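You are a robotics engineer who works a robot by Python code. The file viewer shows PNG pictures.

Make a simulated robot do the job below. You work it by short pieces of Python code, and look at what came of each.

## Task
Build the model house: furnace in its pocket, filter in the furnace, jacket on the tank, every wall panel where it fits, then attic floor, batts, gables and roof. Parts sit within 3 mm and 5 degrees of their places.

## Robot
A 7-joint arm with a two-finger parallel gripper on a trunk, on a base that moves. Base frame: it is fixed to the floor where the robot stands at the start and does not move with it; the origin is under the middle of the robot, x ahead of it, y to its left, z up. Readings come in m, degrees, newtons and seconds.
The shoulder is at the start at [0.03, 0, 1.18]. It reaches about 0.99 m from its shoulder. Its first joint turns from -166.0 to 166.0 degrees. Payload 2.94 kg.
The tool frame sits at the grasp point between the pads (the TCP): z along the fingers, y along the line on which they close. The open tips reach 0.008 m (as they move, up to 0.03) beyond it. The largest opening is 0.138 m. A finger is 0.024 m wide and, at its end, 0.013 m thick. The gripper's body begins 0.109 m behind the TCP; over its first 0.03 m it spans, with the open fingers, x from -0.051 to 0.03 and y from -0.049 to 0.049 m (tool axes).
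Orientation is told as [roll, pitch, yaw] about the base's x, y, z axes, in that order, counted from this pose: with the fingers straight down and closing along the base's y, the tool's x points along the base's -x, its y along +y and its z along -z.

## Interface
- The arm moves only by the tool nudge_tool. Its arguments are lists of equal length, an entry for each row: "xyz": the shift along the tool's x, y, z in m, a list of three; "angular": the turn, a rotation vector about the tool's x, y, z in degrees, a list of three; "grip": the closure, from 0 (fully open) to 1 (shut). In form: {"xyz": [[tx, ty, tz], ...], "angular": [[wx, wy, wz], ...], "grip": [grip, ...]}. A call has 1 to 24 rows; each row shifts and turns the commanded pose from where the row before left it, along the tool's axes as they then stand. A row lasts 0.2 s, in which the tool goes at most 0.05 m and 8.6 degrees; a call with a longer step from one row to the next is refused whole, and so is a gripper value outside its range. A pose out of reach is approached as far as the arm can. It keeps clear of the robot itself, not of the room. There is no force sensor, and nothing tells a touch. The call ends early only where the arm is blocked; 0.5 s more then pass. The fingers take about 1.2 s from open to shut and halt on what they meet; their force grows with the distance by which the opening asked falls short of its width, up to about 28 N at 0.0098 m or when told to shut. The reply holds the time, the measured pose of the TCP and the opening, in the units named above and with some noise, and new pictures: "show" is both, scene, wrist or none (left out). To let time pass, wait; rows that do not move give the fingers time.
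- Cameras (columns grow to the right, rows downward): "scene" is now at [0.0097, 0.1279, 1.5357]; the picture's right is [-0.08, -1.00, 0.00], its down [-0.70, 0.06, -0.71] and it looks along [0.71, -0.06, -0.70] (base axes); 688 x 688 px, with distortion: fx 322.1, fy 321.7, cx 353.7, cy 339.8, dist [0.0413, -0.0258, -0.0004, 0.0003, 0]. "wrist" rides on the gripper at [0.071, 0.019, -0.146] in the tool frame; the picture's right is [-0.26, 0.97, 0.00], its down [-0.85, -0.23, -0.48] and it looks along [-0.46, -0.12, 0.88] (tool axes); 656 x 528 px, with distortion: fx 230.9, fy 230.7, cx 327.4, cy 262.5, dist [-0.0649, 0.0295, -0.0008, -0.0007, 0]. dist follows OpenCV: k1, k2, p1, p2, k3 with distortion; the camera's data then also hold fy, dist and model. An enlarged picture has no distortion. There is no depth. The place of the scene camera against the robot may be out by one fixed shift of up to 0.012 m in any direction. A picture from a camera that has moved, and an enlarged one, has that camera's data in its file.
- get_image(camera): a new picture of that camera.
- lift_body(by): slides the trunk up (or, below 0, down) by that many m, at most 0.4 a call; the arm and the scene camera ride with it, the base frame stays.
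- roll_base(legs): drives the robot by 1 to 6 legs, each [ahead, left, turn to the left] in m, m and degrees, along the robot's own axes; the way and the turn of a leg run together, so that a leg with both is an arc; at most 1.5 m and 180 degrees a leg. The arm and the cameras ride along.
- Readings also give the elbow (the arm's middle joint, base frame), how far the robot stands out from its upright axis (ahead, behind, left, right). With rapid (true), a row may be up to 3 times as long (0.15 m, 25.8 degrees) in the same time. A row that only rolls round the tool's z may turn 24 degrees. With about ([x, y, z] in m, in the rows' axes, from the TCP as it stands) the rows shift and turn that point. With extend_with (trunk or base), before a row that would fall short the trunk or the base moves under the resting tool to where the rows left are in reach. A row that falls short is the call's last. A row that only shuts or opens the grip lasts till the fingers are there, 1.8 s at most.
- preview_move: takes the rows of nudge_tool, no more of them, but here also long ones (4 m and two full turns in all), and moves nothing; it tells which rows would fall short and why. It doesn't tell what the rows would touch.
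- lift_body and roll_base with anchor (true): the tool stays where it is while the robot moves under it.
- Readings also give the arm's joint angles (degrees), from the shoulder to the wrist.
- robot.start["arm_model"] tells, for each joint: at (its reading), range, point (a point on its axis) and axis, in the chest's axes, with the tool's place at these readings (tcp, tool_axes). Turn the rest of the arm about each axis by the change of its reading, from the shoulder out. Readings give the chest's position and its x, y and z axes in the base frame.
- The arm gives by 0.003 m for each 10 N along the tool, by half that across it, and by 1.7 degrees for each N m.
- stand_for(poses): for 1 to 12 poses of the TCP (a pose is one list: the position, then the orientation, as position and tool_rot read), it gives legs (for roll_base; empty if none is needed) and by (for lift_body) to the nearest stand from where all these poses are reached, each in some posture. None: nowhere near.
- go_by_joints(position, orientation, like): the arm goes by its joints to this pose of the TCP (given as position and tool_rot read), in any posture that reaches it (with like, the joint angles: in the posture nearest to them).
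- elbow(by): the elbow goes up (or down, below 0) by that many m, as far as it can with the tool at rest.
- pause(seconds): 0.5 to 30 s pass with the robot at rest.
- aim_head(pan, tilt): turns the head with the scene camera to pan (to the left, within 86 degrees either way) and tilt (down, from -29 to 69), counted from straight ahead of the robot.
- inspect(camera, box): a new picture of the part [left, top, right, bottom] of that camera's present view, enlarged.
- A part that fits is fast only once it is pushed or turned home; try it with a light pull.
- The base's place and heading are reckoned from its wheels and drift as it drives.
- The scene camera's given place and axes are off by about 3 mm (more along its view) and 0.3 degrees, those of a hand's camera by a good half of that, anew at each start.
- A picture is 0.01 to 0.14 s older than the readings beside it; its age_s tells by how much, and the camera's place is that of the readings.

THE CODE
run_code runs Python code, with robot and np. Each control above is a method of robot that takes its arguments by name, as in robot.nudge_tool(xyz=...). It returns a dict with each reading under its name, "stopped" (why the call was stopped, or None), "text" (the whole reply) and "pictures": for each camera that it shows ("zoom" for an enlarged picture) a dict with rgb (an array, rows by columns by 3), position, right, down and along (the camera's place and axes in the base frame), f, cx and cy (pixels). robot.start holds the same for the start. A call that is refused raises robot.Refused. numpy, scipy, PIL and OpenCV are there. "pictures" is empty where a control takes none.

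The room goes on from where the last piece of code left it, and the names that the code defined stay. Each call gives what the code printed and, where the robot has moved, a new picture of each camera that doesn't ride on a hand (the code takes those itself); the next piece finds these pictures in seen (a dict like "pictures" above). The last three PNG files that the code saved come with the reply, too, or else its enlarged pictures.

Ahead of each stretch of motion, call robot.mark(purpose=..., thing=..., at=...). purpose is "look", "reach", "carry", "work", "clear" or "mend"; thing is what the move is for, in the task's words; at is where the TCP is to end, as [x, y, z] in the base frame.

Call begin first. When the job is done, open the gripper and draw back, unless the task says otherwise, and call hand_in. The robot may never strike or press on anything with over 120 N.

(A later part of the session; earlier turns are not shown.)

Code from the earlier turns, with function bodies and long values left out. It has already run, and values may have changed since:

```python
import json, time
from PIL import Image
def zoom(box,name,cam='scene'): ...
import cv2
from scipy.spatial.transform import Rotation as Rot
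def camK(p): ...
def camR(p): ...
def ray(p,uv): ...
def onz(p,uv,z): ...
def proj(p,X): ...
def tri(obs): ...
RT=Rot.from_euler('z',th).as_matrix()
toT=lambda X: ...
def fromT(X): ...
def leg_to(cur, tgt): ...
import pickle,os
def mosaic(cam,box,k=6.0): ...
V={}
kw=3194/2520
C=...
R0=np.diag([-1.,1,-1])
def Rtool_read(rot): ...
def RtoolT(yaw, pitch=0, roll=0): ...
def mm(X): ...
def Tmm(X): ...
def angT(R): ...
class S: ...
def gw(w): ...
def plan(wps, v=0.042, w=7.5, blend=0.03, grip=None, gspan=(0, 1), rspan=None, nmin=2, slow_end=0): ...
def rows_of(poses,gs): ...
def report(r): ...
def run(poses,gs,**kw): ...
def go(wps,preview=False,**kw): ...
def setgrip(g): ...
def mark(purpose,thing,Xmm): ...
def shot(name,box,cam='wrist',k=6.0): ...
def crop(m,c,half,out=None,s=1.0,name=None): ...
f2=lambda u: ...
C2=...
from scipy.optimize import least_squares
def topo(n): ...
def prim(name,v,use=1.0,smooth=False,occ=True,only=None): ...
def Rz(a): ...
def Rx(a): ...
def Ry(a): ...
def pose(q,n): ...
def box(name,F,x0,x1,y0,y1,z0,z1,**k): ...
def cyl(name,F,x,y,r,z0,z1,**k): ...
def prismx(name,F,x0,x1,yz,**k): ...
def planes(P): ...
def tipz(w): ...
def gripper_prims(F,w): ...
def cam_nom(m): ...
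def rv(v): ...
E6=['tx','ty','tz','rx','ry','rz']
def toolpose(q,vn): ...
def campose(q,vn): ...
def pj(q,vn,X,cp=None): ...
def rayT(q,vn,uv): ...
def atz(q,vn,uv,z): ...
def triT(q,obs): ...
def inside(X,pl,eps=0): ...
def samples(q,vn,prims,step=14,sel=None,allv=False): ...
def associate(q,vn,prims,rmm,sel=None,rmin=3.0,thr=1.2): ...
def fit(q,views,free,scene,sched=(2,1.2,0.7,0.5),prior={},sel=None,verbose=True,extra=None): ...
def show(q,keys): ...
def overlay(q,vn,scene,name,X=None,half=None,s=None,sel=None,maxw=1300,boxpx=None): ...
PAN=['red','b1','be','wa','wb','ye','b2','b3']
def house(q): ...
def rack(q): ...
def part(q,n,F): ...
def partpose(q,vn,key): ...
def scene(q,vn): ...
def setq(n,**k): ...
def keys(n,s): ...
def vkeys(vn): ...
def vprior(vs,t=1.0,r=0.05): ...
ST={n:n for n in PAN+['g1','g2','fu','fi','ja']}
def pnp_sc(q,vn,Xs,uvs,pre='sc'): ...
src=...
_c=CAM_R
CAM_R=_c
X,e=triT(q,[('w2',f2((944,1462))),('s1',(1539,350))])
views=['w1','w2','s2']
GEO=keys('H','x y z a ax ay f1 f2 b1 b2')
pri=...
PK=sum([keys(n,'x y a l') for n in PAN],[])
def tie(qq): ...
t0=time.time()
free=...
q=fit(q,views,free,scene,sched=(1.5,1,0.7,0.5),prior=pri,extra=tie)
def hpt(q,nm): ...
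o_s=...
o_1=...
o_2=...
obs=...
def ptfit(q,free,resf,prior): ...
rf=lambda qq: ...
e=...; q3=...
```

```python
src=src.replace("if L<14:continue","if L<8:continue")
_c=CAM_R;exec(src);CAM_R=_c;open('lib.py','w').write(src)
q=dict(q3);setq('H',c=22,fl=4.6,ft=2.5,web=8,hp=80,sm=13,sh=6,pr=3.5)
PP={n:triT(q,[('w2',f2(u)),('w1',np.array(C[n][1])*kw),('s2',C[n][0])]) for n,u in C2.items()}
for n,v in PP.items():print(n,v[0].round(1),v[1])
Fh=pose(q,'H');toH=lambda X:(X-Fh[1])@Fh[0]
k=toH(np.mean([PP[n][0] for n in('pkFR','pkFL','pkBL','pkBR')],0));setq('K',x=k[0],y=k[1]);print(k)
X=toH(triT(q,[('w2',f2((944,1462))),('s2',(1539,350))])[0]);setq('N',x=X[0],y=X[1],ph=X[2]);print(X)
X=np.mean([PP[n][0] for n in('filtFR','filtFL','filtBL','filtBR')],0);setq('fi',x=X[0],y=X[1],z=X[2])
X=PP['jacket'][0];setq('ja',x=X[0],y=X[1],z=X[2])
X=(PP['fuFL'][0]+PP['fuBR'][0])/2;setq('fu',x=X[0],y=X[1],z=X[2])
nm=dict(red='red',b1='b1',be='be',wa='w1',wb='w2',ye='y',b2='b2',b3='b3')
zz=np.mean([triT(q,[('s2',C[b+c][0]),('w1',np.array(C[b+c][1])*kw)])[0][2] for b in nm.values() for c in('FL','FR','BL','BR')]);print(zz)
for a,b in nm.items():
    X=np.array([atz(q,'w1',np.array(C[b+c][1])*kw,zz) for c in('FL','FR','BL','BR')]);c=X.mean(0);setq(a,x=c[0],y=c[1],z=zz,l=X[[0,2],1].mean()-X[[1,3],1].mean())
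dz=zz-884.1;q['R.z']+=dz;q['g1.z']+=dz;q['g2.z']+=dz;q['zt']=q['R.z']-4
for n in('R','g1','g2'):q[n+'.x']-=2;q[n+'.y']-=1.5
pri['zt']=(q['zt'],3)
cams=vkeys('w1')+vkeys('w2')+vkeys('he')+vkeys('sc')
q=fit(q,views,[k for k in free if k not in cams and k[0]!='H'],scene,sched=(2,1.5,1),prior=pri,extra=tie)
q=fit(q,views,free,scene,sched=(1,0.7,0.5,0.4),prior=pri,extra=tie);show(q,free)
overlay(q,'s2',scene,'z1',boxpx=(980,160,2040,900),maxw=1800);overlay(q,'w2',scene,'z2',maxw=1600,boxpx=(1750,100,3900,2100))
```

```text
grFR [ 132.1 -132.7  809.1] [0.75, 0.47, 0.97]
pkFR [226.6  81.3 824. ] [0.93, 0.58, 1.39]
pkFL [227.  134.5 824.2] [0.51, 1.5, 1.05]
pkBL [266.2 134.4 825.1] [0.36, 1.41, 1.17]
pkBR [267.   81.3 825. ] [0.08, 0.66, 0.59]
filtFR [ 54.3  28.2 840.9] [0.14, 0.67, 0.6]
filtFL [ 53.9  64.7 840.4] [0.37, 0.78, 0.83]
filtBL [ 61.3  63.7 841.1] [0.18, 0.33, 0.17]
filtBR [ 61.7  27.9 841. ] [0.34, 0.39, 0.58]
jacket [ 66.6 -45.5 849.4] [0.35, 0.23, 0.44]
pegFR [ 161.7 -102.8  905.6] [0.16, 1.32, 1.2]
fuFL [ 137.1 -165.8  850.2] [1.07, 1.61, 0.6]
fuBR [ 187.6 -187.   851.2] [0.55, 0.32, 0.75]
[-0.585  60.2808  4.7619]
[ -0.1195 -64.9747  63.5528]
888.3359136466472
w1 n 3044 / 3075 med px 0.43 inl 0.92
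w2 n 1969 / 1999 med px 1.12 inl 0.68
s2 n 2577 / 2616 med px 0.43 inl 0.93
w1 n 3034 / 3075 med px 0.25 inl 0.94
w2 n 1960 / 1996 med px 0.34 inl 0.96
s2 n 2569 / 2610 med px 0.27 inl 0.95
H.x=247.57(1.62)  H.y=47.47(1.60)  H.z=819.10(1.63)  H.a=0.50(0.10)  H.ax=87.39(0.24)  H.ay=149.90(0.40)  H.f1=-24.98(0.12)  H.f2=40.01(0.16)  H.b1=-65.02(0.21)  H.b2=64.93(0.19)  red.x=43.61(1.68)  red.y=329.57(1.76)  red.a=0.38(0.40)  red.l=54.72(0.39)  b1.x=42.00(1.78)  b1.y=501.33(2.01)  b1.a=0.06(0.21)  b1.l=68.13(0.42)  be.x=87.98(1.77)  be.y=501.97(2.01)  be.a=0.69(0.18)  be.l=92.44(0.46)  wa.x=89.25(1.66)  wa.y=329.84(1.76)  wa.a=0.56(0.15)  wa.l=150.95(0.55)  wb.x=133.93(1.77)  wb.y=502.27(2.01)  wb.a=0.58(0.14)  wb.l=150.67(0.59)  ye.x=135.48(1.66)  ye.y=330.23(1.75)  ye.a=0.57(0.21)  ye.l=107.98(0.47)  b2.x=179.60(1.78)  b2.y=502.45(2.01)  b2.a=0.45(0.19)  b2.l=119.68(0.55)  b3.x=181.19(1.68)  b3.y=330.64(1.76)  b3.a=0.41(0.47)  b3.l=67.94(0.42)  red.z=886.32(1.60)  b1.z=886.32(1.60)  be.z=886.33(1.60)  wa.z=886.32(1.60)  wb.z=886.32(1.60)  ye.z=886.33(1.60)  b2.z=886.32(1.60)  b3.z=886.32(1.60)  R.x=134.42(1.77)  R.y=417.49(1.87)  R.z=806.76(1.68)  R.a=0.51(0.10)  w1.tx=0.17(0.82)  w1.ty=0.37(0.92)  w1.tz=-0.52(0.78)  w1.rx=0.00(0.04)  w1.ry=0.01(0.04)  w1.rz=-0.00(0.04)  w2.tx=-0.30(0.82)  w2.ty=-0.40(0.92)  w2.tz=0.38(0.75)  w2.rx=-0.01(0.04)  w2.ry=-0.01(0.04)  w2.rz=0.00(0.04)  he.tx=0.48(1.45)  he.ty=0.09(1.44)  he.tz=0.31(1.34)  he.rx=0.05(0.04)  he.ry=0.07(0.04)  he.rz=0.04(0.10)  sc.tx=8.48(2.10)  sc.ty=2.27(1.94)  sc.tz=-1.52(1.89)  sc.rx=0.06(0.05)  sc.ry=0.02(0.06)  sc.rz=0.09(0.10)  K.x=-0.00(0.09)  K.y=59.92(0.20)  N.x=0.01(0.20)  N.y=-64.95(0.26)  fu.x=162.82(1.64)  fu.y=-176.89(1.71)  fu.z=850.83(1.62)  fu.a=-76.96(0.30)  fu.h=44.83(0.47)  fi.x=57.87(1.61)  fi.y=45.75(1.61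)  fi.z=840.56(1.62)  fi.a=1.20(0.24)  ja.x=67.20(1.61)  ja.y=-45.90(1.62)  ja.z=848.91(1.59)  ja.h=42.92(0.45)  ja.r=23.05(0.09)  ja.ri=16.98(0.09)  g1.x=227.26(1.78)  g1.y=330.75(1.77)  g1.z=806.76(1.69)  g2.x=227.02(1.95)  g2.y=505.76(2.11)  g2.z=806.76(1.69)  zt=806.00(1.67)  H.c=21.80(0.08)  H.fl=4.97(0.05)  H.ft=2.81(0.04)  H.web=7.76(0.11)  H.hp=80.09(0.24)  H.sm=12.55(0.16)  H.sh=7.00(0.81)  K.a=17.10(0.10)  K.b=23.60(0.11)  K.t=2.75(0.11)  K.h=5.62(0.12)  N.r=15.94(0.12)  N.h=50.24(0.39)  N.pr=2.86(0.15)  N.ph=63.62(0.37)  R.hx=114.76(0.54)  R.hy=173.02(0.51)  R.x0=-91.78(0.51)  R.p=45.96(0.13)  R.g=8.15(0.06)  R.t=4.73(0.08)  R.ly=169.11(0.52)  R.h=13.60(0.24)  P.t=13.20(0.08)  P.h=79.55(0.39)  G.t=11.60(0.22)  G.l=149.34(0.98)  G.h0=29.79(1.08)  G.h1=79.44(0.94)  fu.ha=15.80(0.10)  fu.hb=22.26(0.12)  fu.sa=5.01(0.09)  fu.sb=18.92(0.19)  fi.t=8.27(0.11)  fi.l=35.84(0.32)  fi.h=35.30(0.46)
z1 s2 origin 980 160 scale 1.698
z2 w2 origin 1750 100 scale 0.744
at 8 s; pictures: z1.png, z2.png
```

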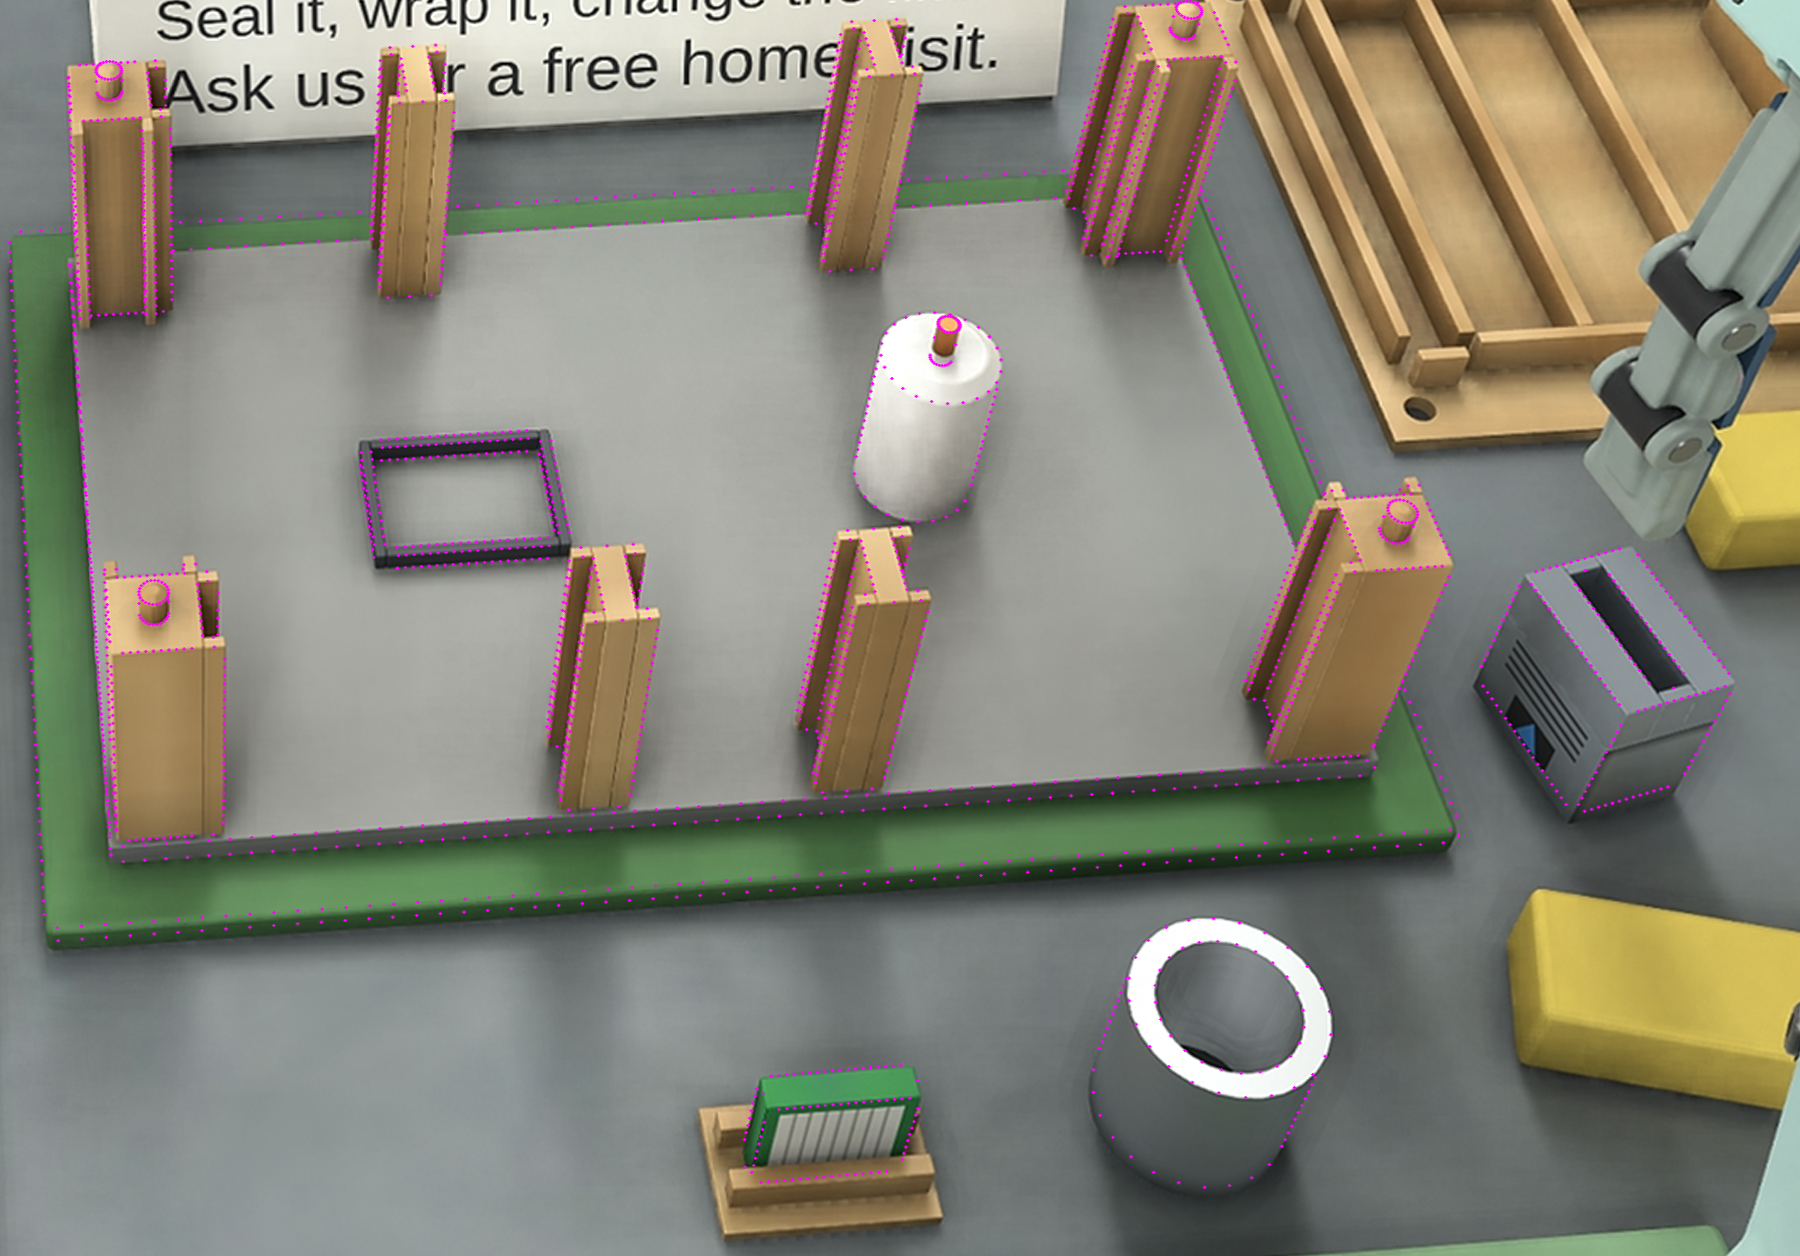

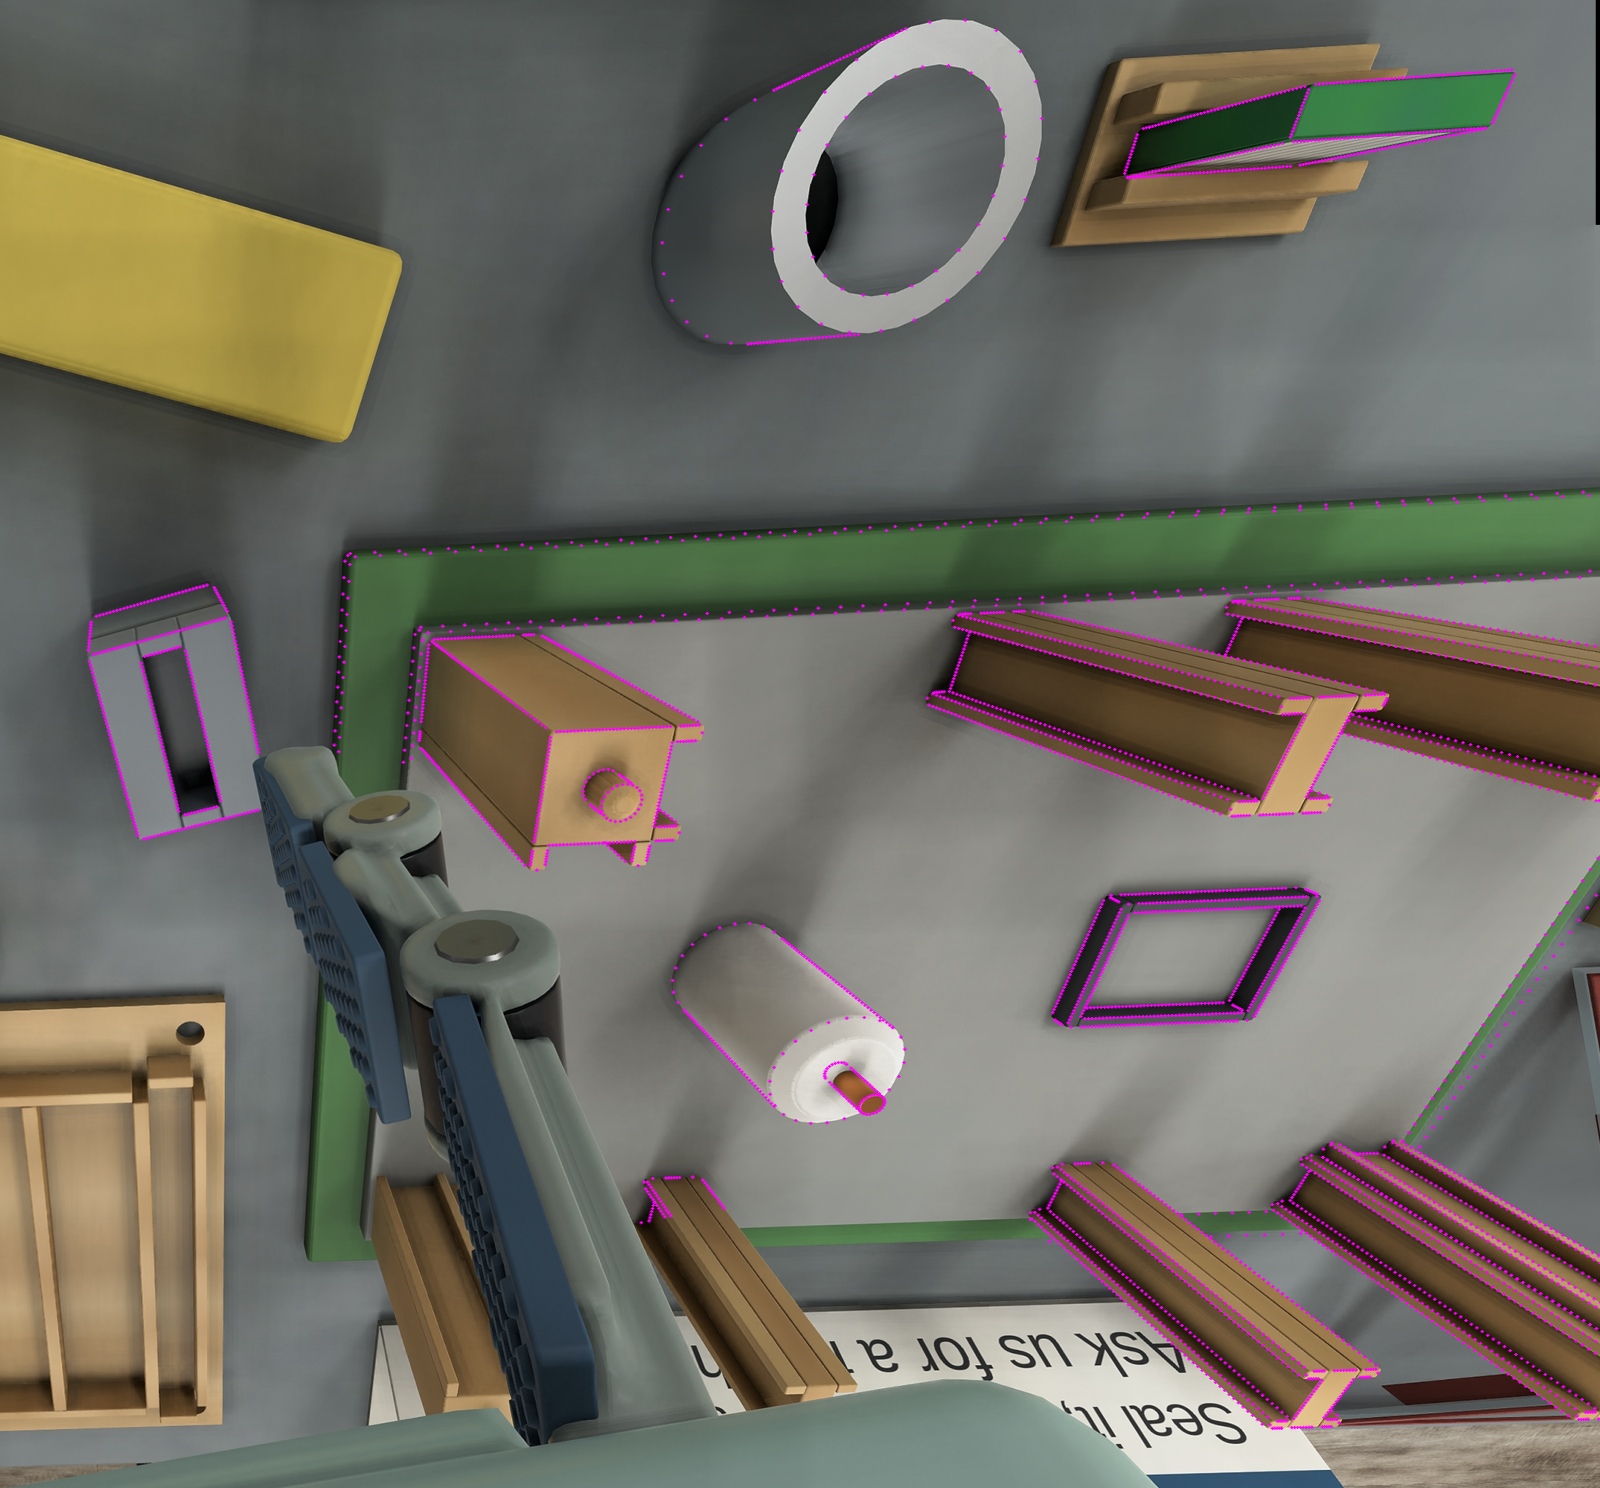

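```python
q['zt']=803.;setq('fu',h=48);setq('ja',h=46);setq('fi',h=34,t=8,l=36);setq('H',sh=8)
def yawT(R): return Rot.from_matrix(R@R0).as_euler('zxy',degrees=True)
for vn in('w1','w2'):
    R,p=toolpose(q,vn);print(vn,p.round(2),yawT(R).round(2))
print('cmd w1',Tmm([0.678,0.0387,1.1514]).round(2),'cmd w2',Tmm(S.p).round(2))
S.off=toolpose(q,'w2')[1]-Tmm(S.p);S.Roff=toolpose(q,'w2')[0]@(RT.T@S.R).T
print(S.off,Rot.from_matrix(S.Roff).as_rotvec(degrees=True))
def W(X,yaw=None,R=None,pitch=0,roll=0):
    if R is None and yaw is not None: R=RT.T@RtoolT(yaw,pitch,roll)
    return (mm(np.array(X,float)-S.off),None if R is None else RT@S.Roff.T@R)
def shot(name,box,cam='wrist',k=6.0):
    m=mosaic(cam,box,k);m['read']=S.last;m['cmd']=(Tmm(S.p),RT.T@S.R);m['w']=S.last['width']*1000;m['state']=dict(ST);V[name]=m
    pickle.dump(m,open(name+'.pkl','wb'));return m
mark('reach','furnace',[162.8,-176.9,859])
r=go([W([162.8,-176.9,905],13),W([162.8,-176.9,859],13)],grip=gw(50),v=0.025,blend=0.015)
m=shot('w3',[200,100,656,385])
q=fit(q,['w3'],vkeys('w3'),scene,sched=(2,1.2,0.7,0.4),prior=vprior(['w3'],1.5,0.1));show(q,vkeys('w3'))
R,p=toolpose(q,'w3');print(p.round(2),yawT(R).round(2),'off',(p-Tmm(S.p)).round(2))
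overlay(q,'w3',scene,'z1',boxpx=(0,0,2700,1750),maxw=1400)
```

```text
w1 [  86.68  240.02 1150.13] [0.36 0.   0.05]
w2 [ 169.32 -192.94  933.5 ] [13.01 -0.04  0.13]
cmd w1 [  85.47  238.88 1151.4 ] cmd w2 [ 168. -194.  935.]
[ 1.32    1.0599 -1.4979] [-0.0414  0.1324  0.0067]
5 rows
t 9.4 meas [ 163.4 -178.4  859.8] [13.   -0.04  0.19] cmd [ 161.5 -178.   860.5] [12.99  0.04 -0.13] w 0.0495 stop None J [26.0, 48.5, -6.5, 95.5, 8.0, 36.6, -49.4] chest z 1.1796
["joints allow a turn about the tool's z of: [260.0, -170.0]"]
w3 n 1131 / 1332 med px 0.46 inl 0.98
w3.tx=0.36(0.05)  w3.ty=1.08(0.08)  w3.tz=-0.07(0.13)  w3.rx=0.00(0.02)  w3.ry=-0.05(0.03)  w3.rz=-0.07(0.01)
[ 163.39 -176.5   859.06] [12.99 -0.02  0.24] off [ 1.91  1.46 -1.44]
z1 w3 origin 0 0 scale 0.519
at 9 s; pictures: scene, z1.png
```

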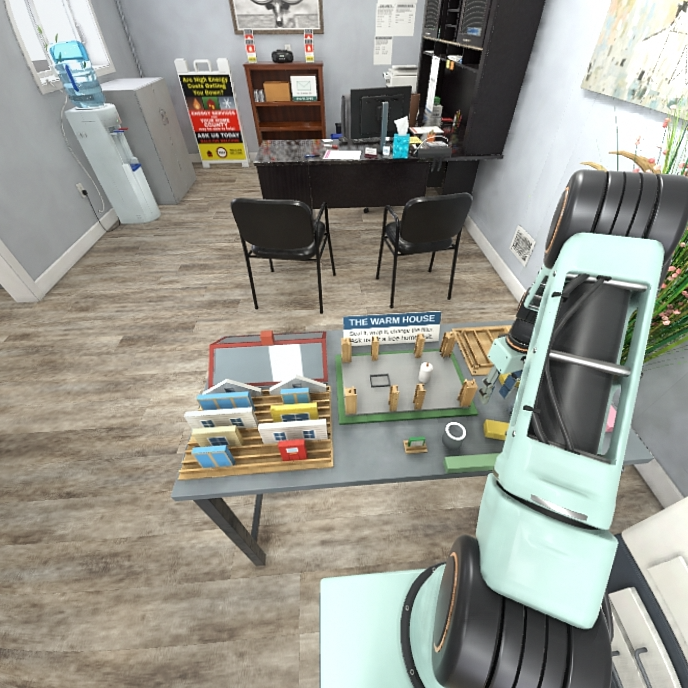

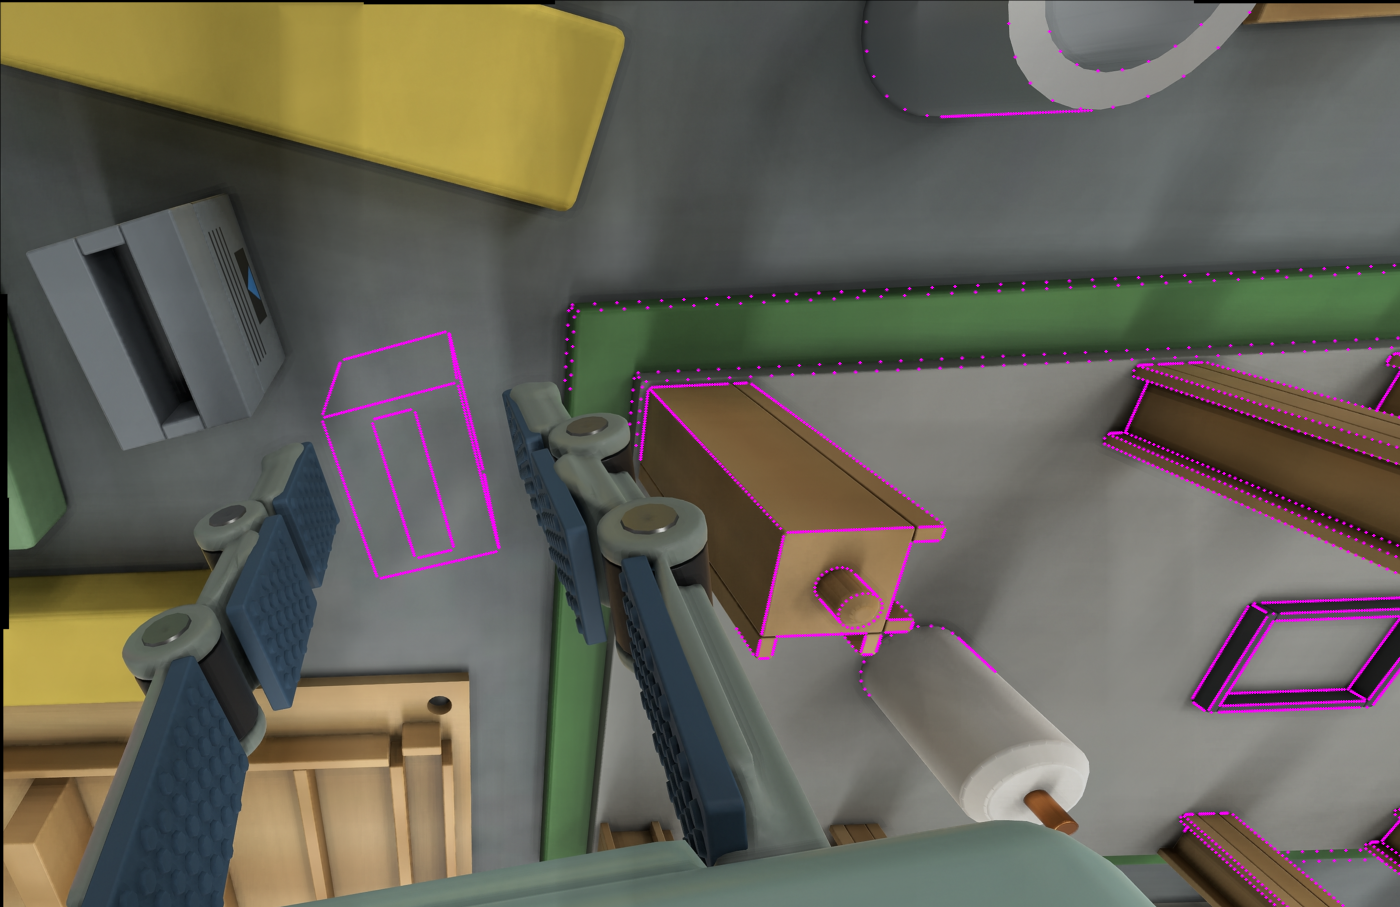

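```python
X=np.array([atz(q,'w3',np.array(u)/0.519,851) for u in[(27,254),(172,210),(250,413),(124,449)]]);print(X)
d=(X[2]+X[3]-X[0]-X[1])/2;a=np.degrees(np.arctan2(d[1],d[0]))-90;c=X.mean(0)
setq('fu2',x=c[0],y=c[1],z=851,a=a);ST['fu']='fu2';V['w3']['state']['fu']='fu2'
m=shot('w4',[20,20,420,385])
for e in E6:q['w4.'+e]=q['w3.'+e]
q=fit(q,['w4'],keys('fu2','x y a'),scene,sched=(1.5,0.7,0.4),sel=lambda n:n.startswith('fu'));show(q,keys('fu2','x y a'))
def ortho(vn,z,x0,x1,y0,y1,s=3,name=None,grid=20):
    # picture seen from above: up = +X, left = +Y
    xs=np.arange(x1,x0,-1/s);ys=np.arange(y1,y0,-1/s);Xg,Yg=np.meshgrid(xs,ys,indexing='ij')
    uv=pj(q,vn,np.stack([Xg,Yg,np.full_like(Xg,z)],-1)).astype(np.float32);im=V[vn]['rgb']
    o=cv2.remap(im,uv[...,0],uv[...,1],cv2.INTER_AREA)
    if grid:
        g=o.copy()
        for x in np.arange(np.ceil(x0/grid)*grid,x1,grid):
            cv2.line(g,(0,int(round((x1-x)*s))),(o.shape[1],int(round((x1-x)*s))),(0,255,255),1);cv2.putText(o,str(int(x)),(2,int((x1-x)*s)-2),0,0.4,(255,255,255),1)
        for y in np.arange(np.ceil(y0/grid)*grid,y1,grid):
            cv2.line(g,(int(round((y1-y)*s)),0),(int(round((y1-y)*s)),o.shape[0]),(0,255,255),1);cv2.putText(o,str(int(y)),(int((y1-y)*s)+2,12),0,0.4,(255,255,255),1)
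        o=cv2.addWeighted(o,0.75,g,0.25,0)
    if name: Image.fromarray(o).save(name+'.png')
    return o
a=ortho('w2',826,60,320,-480,-100,s=2.6);b=ortho('w4',826,60,320,-480,-100,s=2.6)
Image.fromarray(np.vstack([a,b])).save('z1.png')
```

```text
[[ 107.5657 -253.3283  851.    ]
 [ 100.568  -222.352   851.    ]
 [ 142.8507 -213.136   851.    ]
 [ 150.3901 -243.4273  851.    ]]
w4 n 200 / 200 med px 1.04 inl 0.84
fu2.x=125.44(0.06)  fu2.y=-233.31(0.06)  fu2.a=-77.20(0.22)
at 9 s; pictures: z1.png
```

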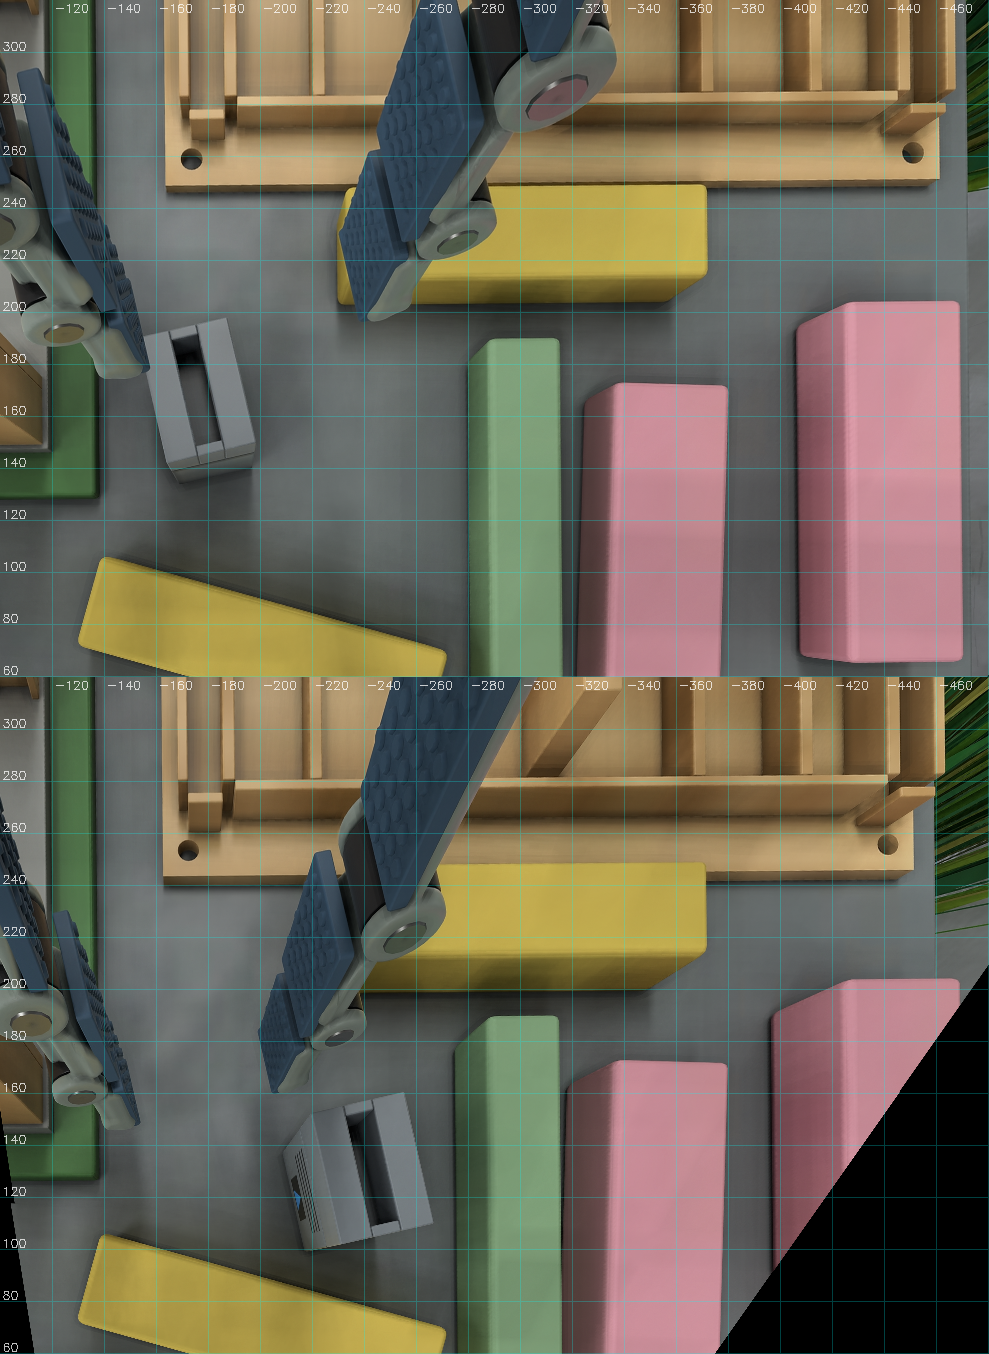

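```python
S.off=toolpose(q,'w3')[1]-Tmm(S.p)
S.Roff=rv([0,0.2,0])
mark('mend','furnace',[125.4,-233.3,859])
r=go([W([163,-177,903],13),W([125.4,-233.3,903],12.8),W([125.4,-233.3,859],12.8)],v=0.028,blend=0.018)
def locate(vn,held=None,hk='x y z a rx ry',extra_free=[],sched=(2,1.2,0.7,0.4),prior={}):
    global q
    # start from the commanded pose plus the last known offset
    for e in E6:q[vn+'.'+e]=0.
    R,p=toolpose(q,vn);d=V[vn]['cmd'][0]+S.off-p
    for e,x in zip(E6[:3],d):q[vn+'.'+e]=float(x)
    fr=vkeys(vn)+(keys(held,hk) if held else [])+list(extra_free)
    pr=vprior([vn],1.5,0.1);pr.update(prior)
    if held:
        for k,s_ in dict(x=2,y=2,z=1.5,a=2,rx=1.5,ry=1.5).items(): pr.setdefault(held+'.'+k,(q.get(held+'.'+k,0),s_))
    q=fit(q,[vn],fr,scene,sched=sched,prior=pr);show(q,fr)
    R,p=toolpose(q,vn);S.off=p-V[vn]['cmd'][0];S.Roff=R@V[vn]['cmd'][1].T
    print('tool',p.round(2),yawT(R).round(2),'off',S.off.round(2),Rot.from_matrix(S.Roff).as_rotvec(degrees=True).round(2),'read-vis',(Tmm(V[vn]['read']['position'])-p).round(2))
    return R,p
m=shot('w5',[260,130,656,385]);locate('w5')
overlay(q,'w5',scene,'z1',boxpx=(0,0,2400,1550),maxw=1000)
```

```text
8 rows
t 11.4 meas [ 124.5 -235.4  860. ] [13.2  -0.03 -0.31] cmd [ 123.5 -234.8  860.4] [12.8 -0.  -0.2] w 0.0495 stop None J [34.4, 48.4, -5.6, 95.6, 7.6, 36.2, -56.9] chest z 1.1798
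["joints allow a turn about the tool's z of: [270.0, -160.0]"]
w5 n 951 / 960 med px 0.53 inl 0.94
w5.tx=-0.23(0.06)  w5.ty=1.13(0.05)  w5.tz=-0.24(0.11)  w5.rx=0.00(0.03)  w5.ry=-0.08(0.03)  w5.rz=0.02(0.01)
tool [ 124.95 -234.09  858.64] [13.02  0.12 -0.23] off [ 1.46  0.67 -1.8 ] [ 0.12 -0.03  0.22] read-vis [-0.44 -1.29  1.36]
z1 w5 origin 0 0 scale 0.417
at 11 s; pictures: scene, z1.png
```

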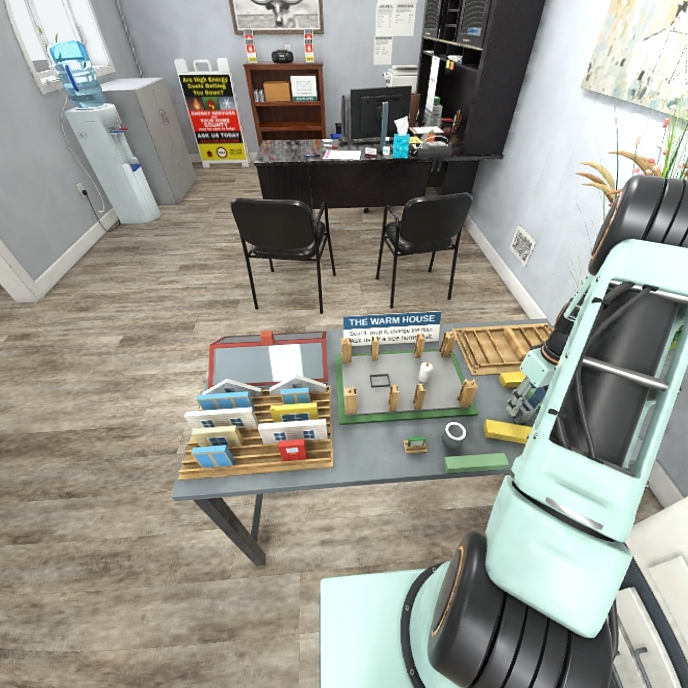

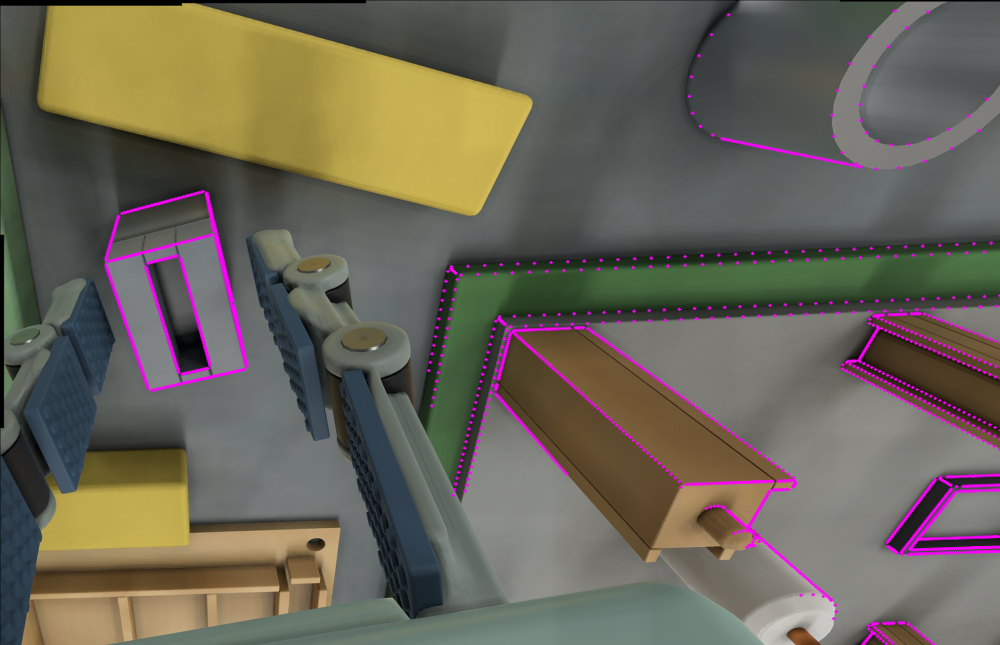

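```python
def attach(n,vn):
    key=ST[n];F=pose(q,key);Rt,pt=toolpose(q,vn);Rt=Rt@R0;Rr=Rt.T@F[0];t=Rt.T@(F[1]-pt)
    a,ry,rx=Rot.from_matrix(Rr).as_euler('ZYX',degrees=True);setq('h_'+n,x=t[0],y=t[1],z=t[2],a=a,rx=rx,ry=ry);ST[n]='h_'+n
    print('in hand',t.round(2),round(a,2),round(rx,2),round(ry,2))
def objpose(vn,n):
    F=partpose(q,vn,V[vn]['state'][n]);a,ry,rx=Rot.from_matrix(F[0]).as_euler('ZYX',degrees=True);return F,np.array([a,rx,ry])
attach('fu','w5')
r=setgrip(gw(18))
m=shot('w6',[260,130,656,385]);locate('w6','h_fu');print(objpose('w6','fu')[0][1],objpose('w6','fu')[1])
overlay(q,'w6',scene,'z1',X=objpose('w6','fu')[0][1],half=(400,400),maxw=900)
```

```text
in hand [ 0.62  0.64 -7.64] -90.21 -0.25 -0.07
t 12.2 meas [ 124.7 -235.3  860.1] [13.2  -0.03 -0.31] cmd [ 123.5 -234.8  860.4] [12.8 -0.  -0.2] w 0.0319 stop None J [34.4, 48.4, -5.6, 95.7, 7.6, 36.1, -56.9] chest z 1.1798
["joints allow a turn about the tool's z of: [270.0, -160.0]"]
w6 n 903 / 917 med px 0.47 inl 0.97
w6.tx=-0.20(0.09)  w6.ty=1.17(0.11)  w6.tz=-0.33(0.17)  w6.rx=0.01(0.03)  w6.ry=-0.07(0.04)  w6.rz=0.01(0.02)  h_fu.x=0.47(0.19)  h_fu.y=0.48(0.09)  h_fu.z=-7.99(0.44)  h_fu.a=-90.15(0.27)  h_fu.rx=-0.48(0.23)  h_fu.ry=-0.06(0.23)
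tool [ 125.1  -233.99  858.69] [13.01  0.12 -0.24] off [ 1.61  0.77 -1.75] [ 0.12 -0.04  0.21] read-vis [-0.4  -1.29  1.41]
[ 125.4853 -233.3988  850.6987] [-77.1377  -0.2188  -0.0013]
z1 w6 origin 28 360 scale 1.125
at 12 s; pictures: scene, z1.png
```

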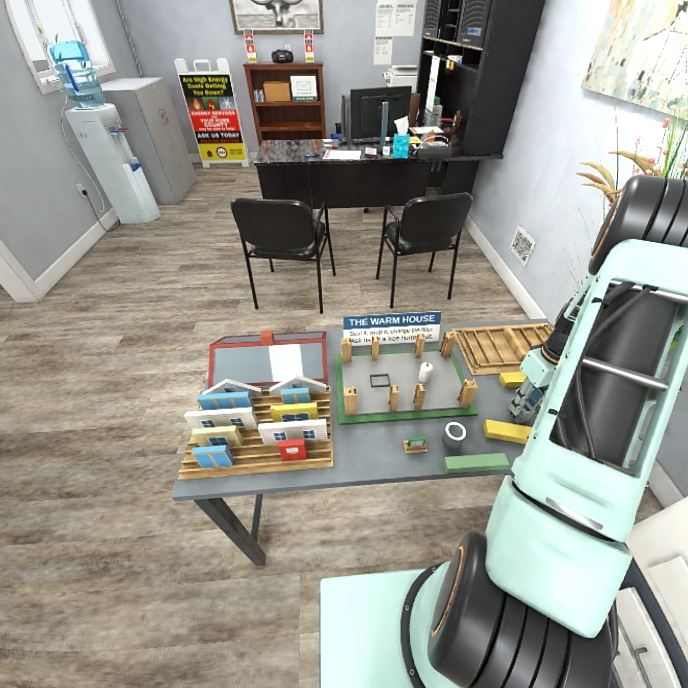

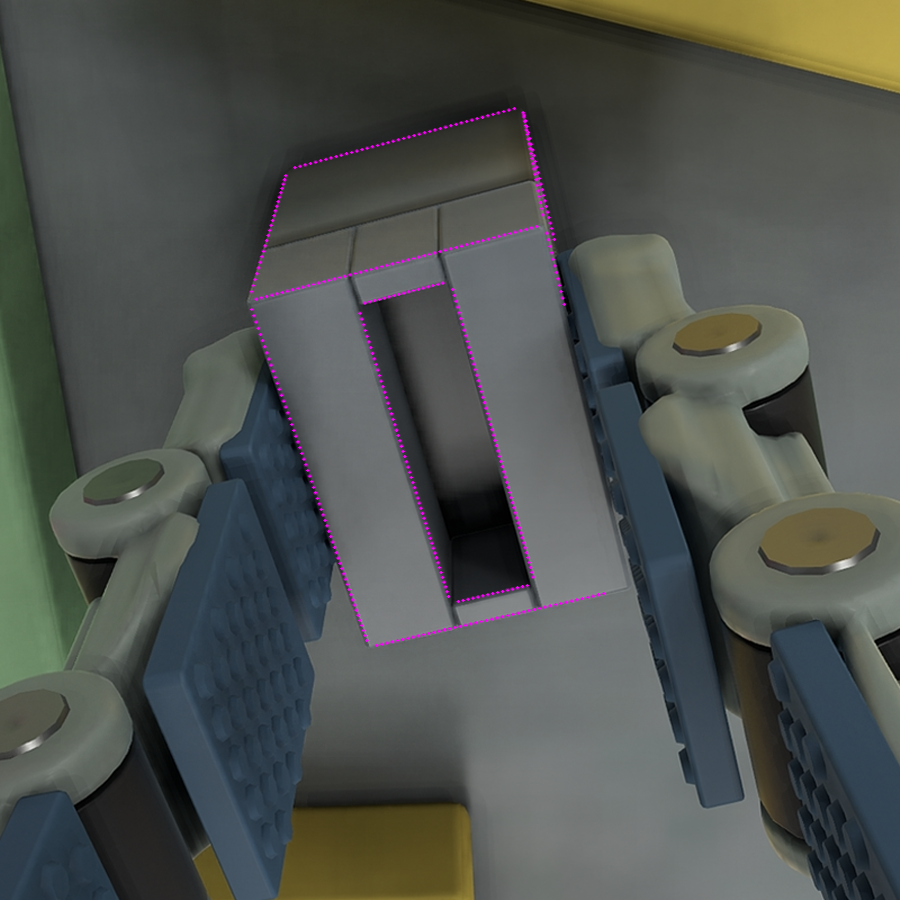

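```python
def Hp(x,y,z,a=0):
    F=pose(q,'H');return (F[0]@Rz(a),F[0]@np.array([x,y,z],float)+F[1])
def toolfor(n,Fo,dz=0):
    Fh=pose(q,ST[n]);Ru=Fo[0]@Fh[0].T;return Fo[1]-Ru@Fh[1]+[0,0,dz],Ru@R0
def WT(t,dz=0,d=(0,0,0)): return W(t[0]+np.array(d)+[0,0,dz],R=t[1])
def cur(): return Tmm(S.p)+S.off
def up(z): c=cur();return (mm(np.array([c[0],c[1],z])-S.off),None)
def relerr(vn,n,Fo):
    F=partpose(q,vn,V[vn]['state'][n]);t=Fo[0].T@(F[1]-Fo[1]);a=Rot.from_matrix(Fo[0].T@F[0]).as_euler('ZYX',degrees=True)
    print(n,'vs goal: origin',t.round(2),'yaw,ry,rx',a.round(2));return t,a,F
# slot depth from the seam on the end face
F=objpose('w6','fu')[0];c,d=rayT(q,'w6',np.array([400,215])/1.125+[28,360]);cl=F[0].T@(c-F[1]);dl=F[0].T@d;print('seam',cl+dl*(-22.4-cl[1])/dl[1])
goal=Hp(0,60,48);t=toolfor('fu',goal);print(t[0],yawT(t[1]))
mark('carry','furnace',t[0])
r=go([up(985),W([t[0][0],t[0][1],985],R=t[1]),WT(t,14)],blend=0.045,slow_end=1)
m=shot('w7',[130,60,560,385]);locate('w7','h_fu');relerr('w7','fu',goal)
overlay(q,'w7',scene,'z1',boxpx=(0,0,2600,2000),maxw=1200)
```

```text
seam [ -0.3064 -22.4    -15.1513]
[247.5307 106.9307 875.0881] [90.6562  0.4813  0.0669]
19 rows
t 16.4 meas [247.6 105.8 888.7] [90.3  0.5 -0.1] cmd [245.9 106.2 890.8] [90.44  0.36  0.11] w 0.0319 stop None J [6.8, 46.5, 11.1, 93.3, -11.5, 41.2, -80.2] chest z 1.1792
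["joints allow a turn about the tool's z of: [300.0, -120.0]"]
w7 n 1680 / 1690 med px 0.76 inl 0.92
w7.tx=-0.15(0.03)  w7.ty=1.45(0.03)  w7.tz=-1.64(0.07)  w7.rx=0.11(0.03)  w7.ry=-0.05(0.02)  w7.rz=-0.05(0.01)  h_fu.x=0.50(0.19)  h_fu.y=0.18(0.10)  h_fu.z=-7.90(0.40)  h_fu.a=-90.23(0.26)  h_fu.rx=-0.80(0.20)  h_fu.ry=0.31(0.22)
tool [248.36 107.44 889.18] [90.24  0.44 -0.08] off [ 2.44  1.28 -1.66] [ 0.08 -0.19 -0.2 ] read-vis [-0.78 -1.61 -0.48]
fu vs goal: origin [ 1.16  0.52 14.18] yaw,ry,rx [-0.49  0.23 -0.36]
z1 w7 origin 0 0 scale 0.462
at 16 s; pictures: scene, z1.png
```

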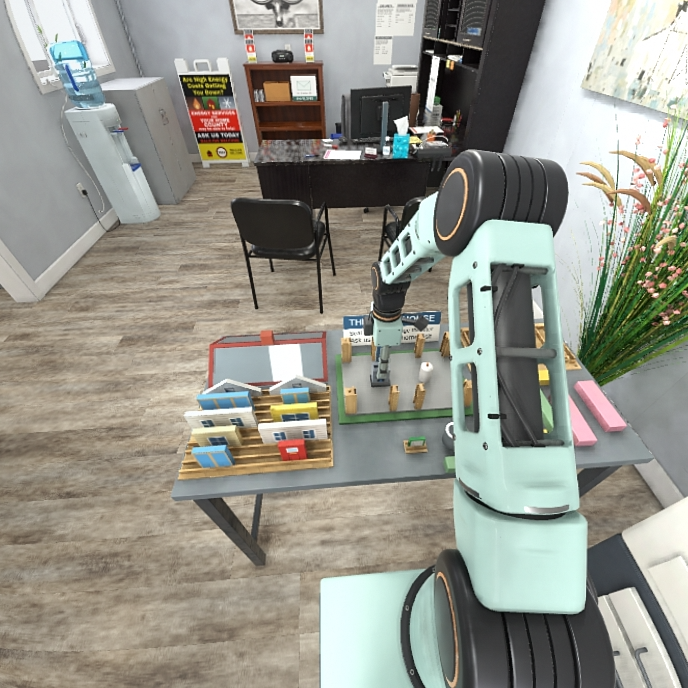

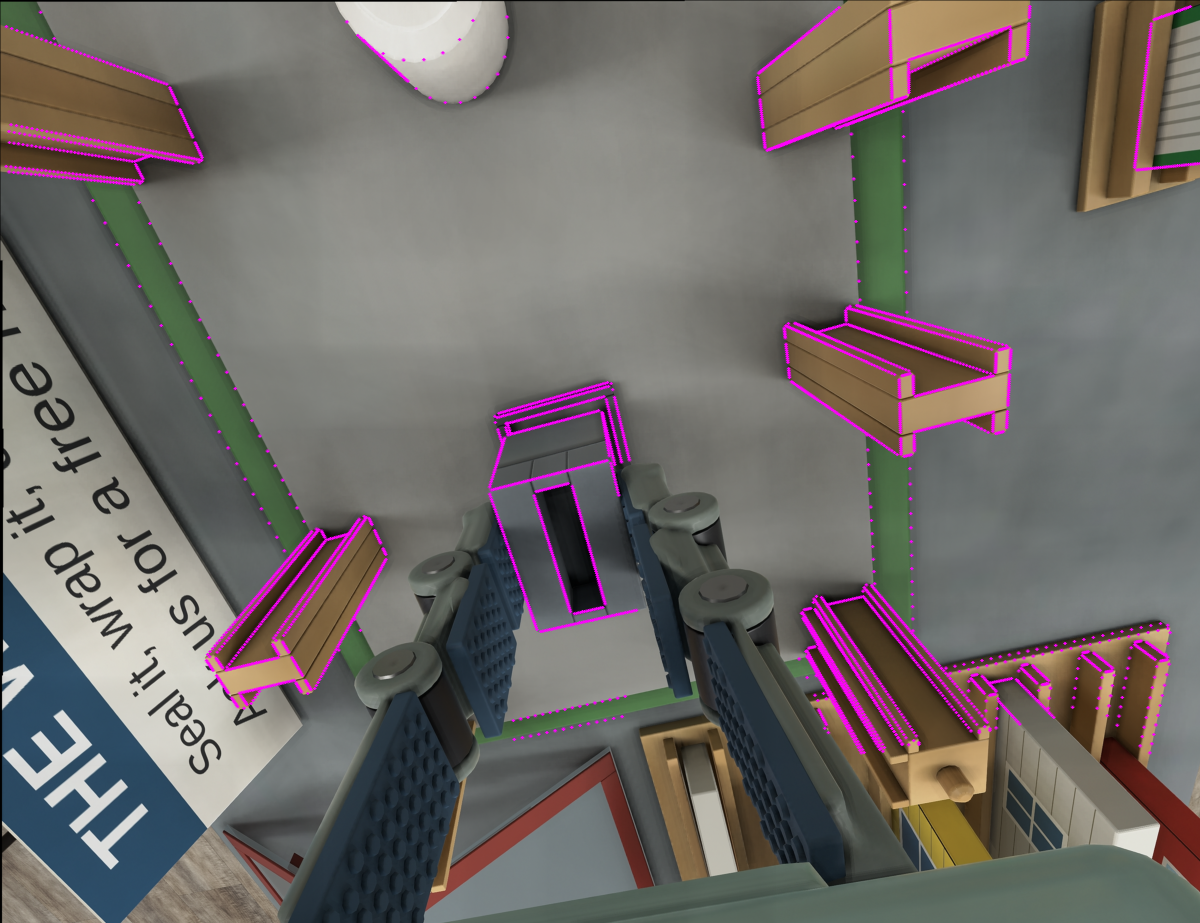

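```python
def botrel(vn,n,goal,h,l=0):
    t,a,F=relerr(vn,n,goal)
    for y in((-l/2,l/2) if l else (0,)):
        print('  bottom at y=%.0f:'%y,(goal[0].T@(F[0]@[0,y,-h]+F[1]-goal[1])-[0,y,-h]).round(2))
t=toolfor('fu',goal)
r=go([WT(t,7.5)],v=0.01)
m=shot('w8',[130,60,560,385]);locate('w8','h_fu');botrel('w8','fu',goal,48,45)
overlay(q,'w8',scene,'z1',X=objpose('w8','fu')[0][1]-[0,0,20],half=(300,330),maxw=800)
```

```text
3 rows
t 17.4 meas [246.5 105.1 884.1] [90.8   0.4  -0.09] cmd [244.7 105.6 884.2] [90.93  0.73 -0.11] w 0.0319 stop None J [6.9, 47.0, 11.1, 93.6, -11.8, 40.4, -80.6] chest z 1.1792
["joints allow a turn about the tool's z of: [300.0, -120.0]"]
w8 n 1662 / 1674 med px 0.77 inl 0.92
w8.tx=-0.13(0.03)  w8.ty=1.10(0.03)  w8.tz=0.35(0.06)  w8.rx=0.03(0.03)  w8.ry=-0.08(0.02)  w8.rz=-0.15(0.01)  h_fu.x=0.53(0.19)  h_fu.y=0.15(0.09)  h_fu.z=-7.98(0.40)  h_fu.a=-90.23(0.26)  h_fu.rx=-0.72(0.21)  h_fu.ry=0.33(0.22)
tool [246.97 106.52 883.05] [90.74  0.44 -0.07] off [ 2.24  0.94 -1.1 ] [-0.29  0.04 -0.19] read-vis [-0.49 -1.38  1.05]
fu vs goal: origin [-0.22 -0.35  7.98] yaw,ry,rx [ 0.    0.26 -0.28]
  bottom at y=-22: [-0.43 -0.58  8.09]
  bottom at y=22: [-0.43 -0.58  7.87]
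z1 w8 origin 936 800 scale 1.212
at 17 s; pictures: scene, z1.png
```

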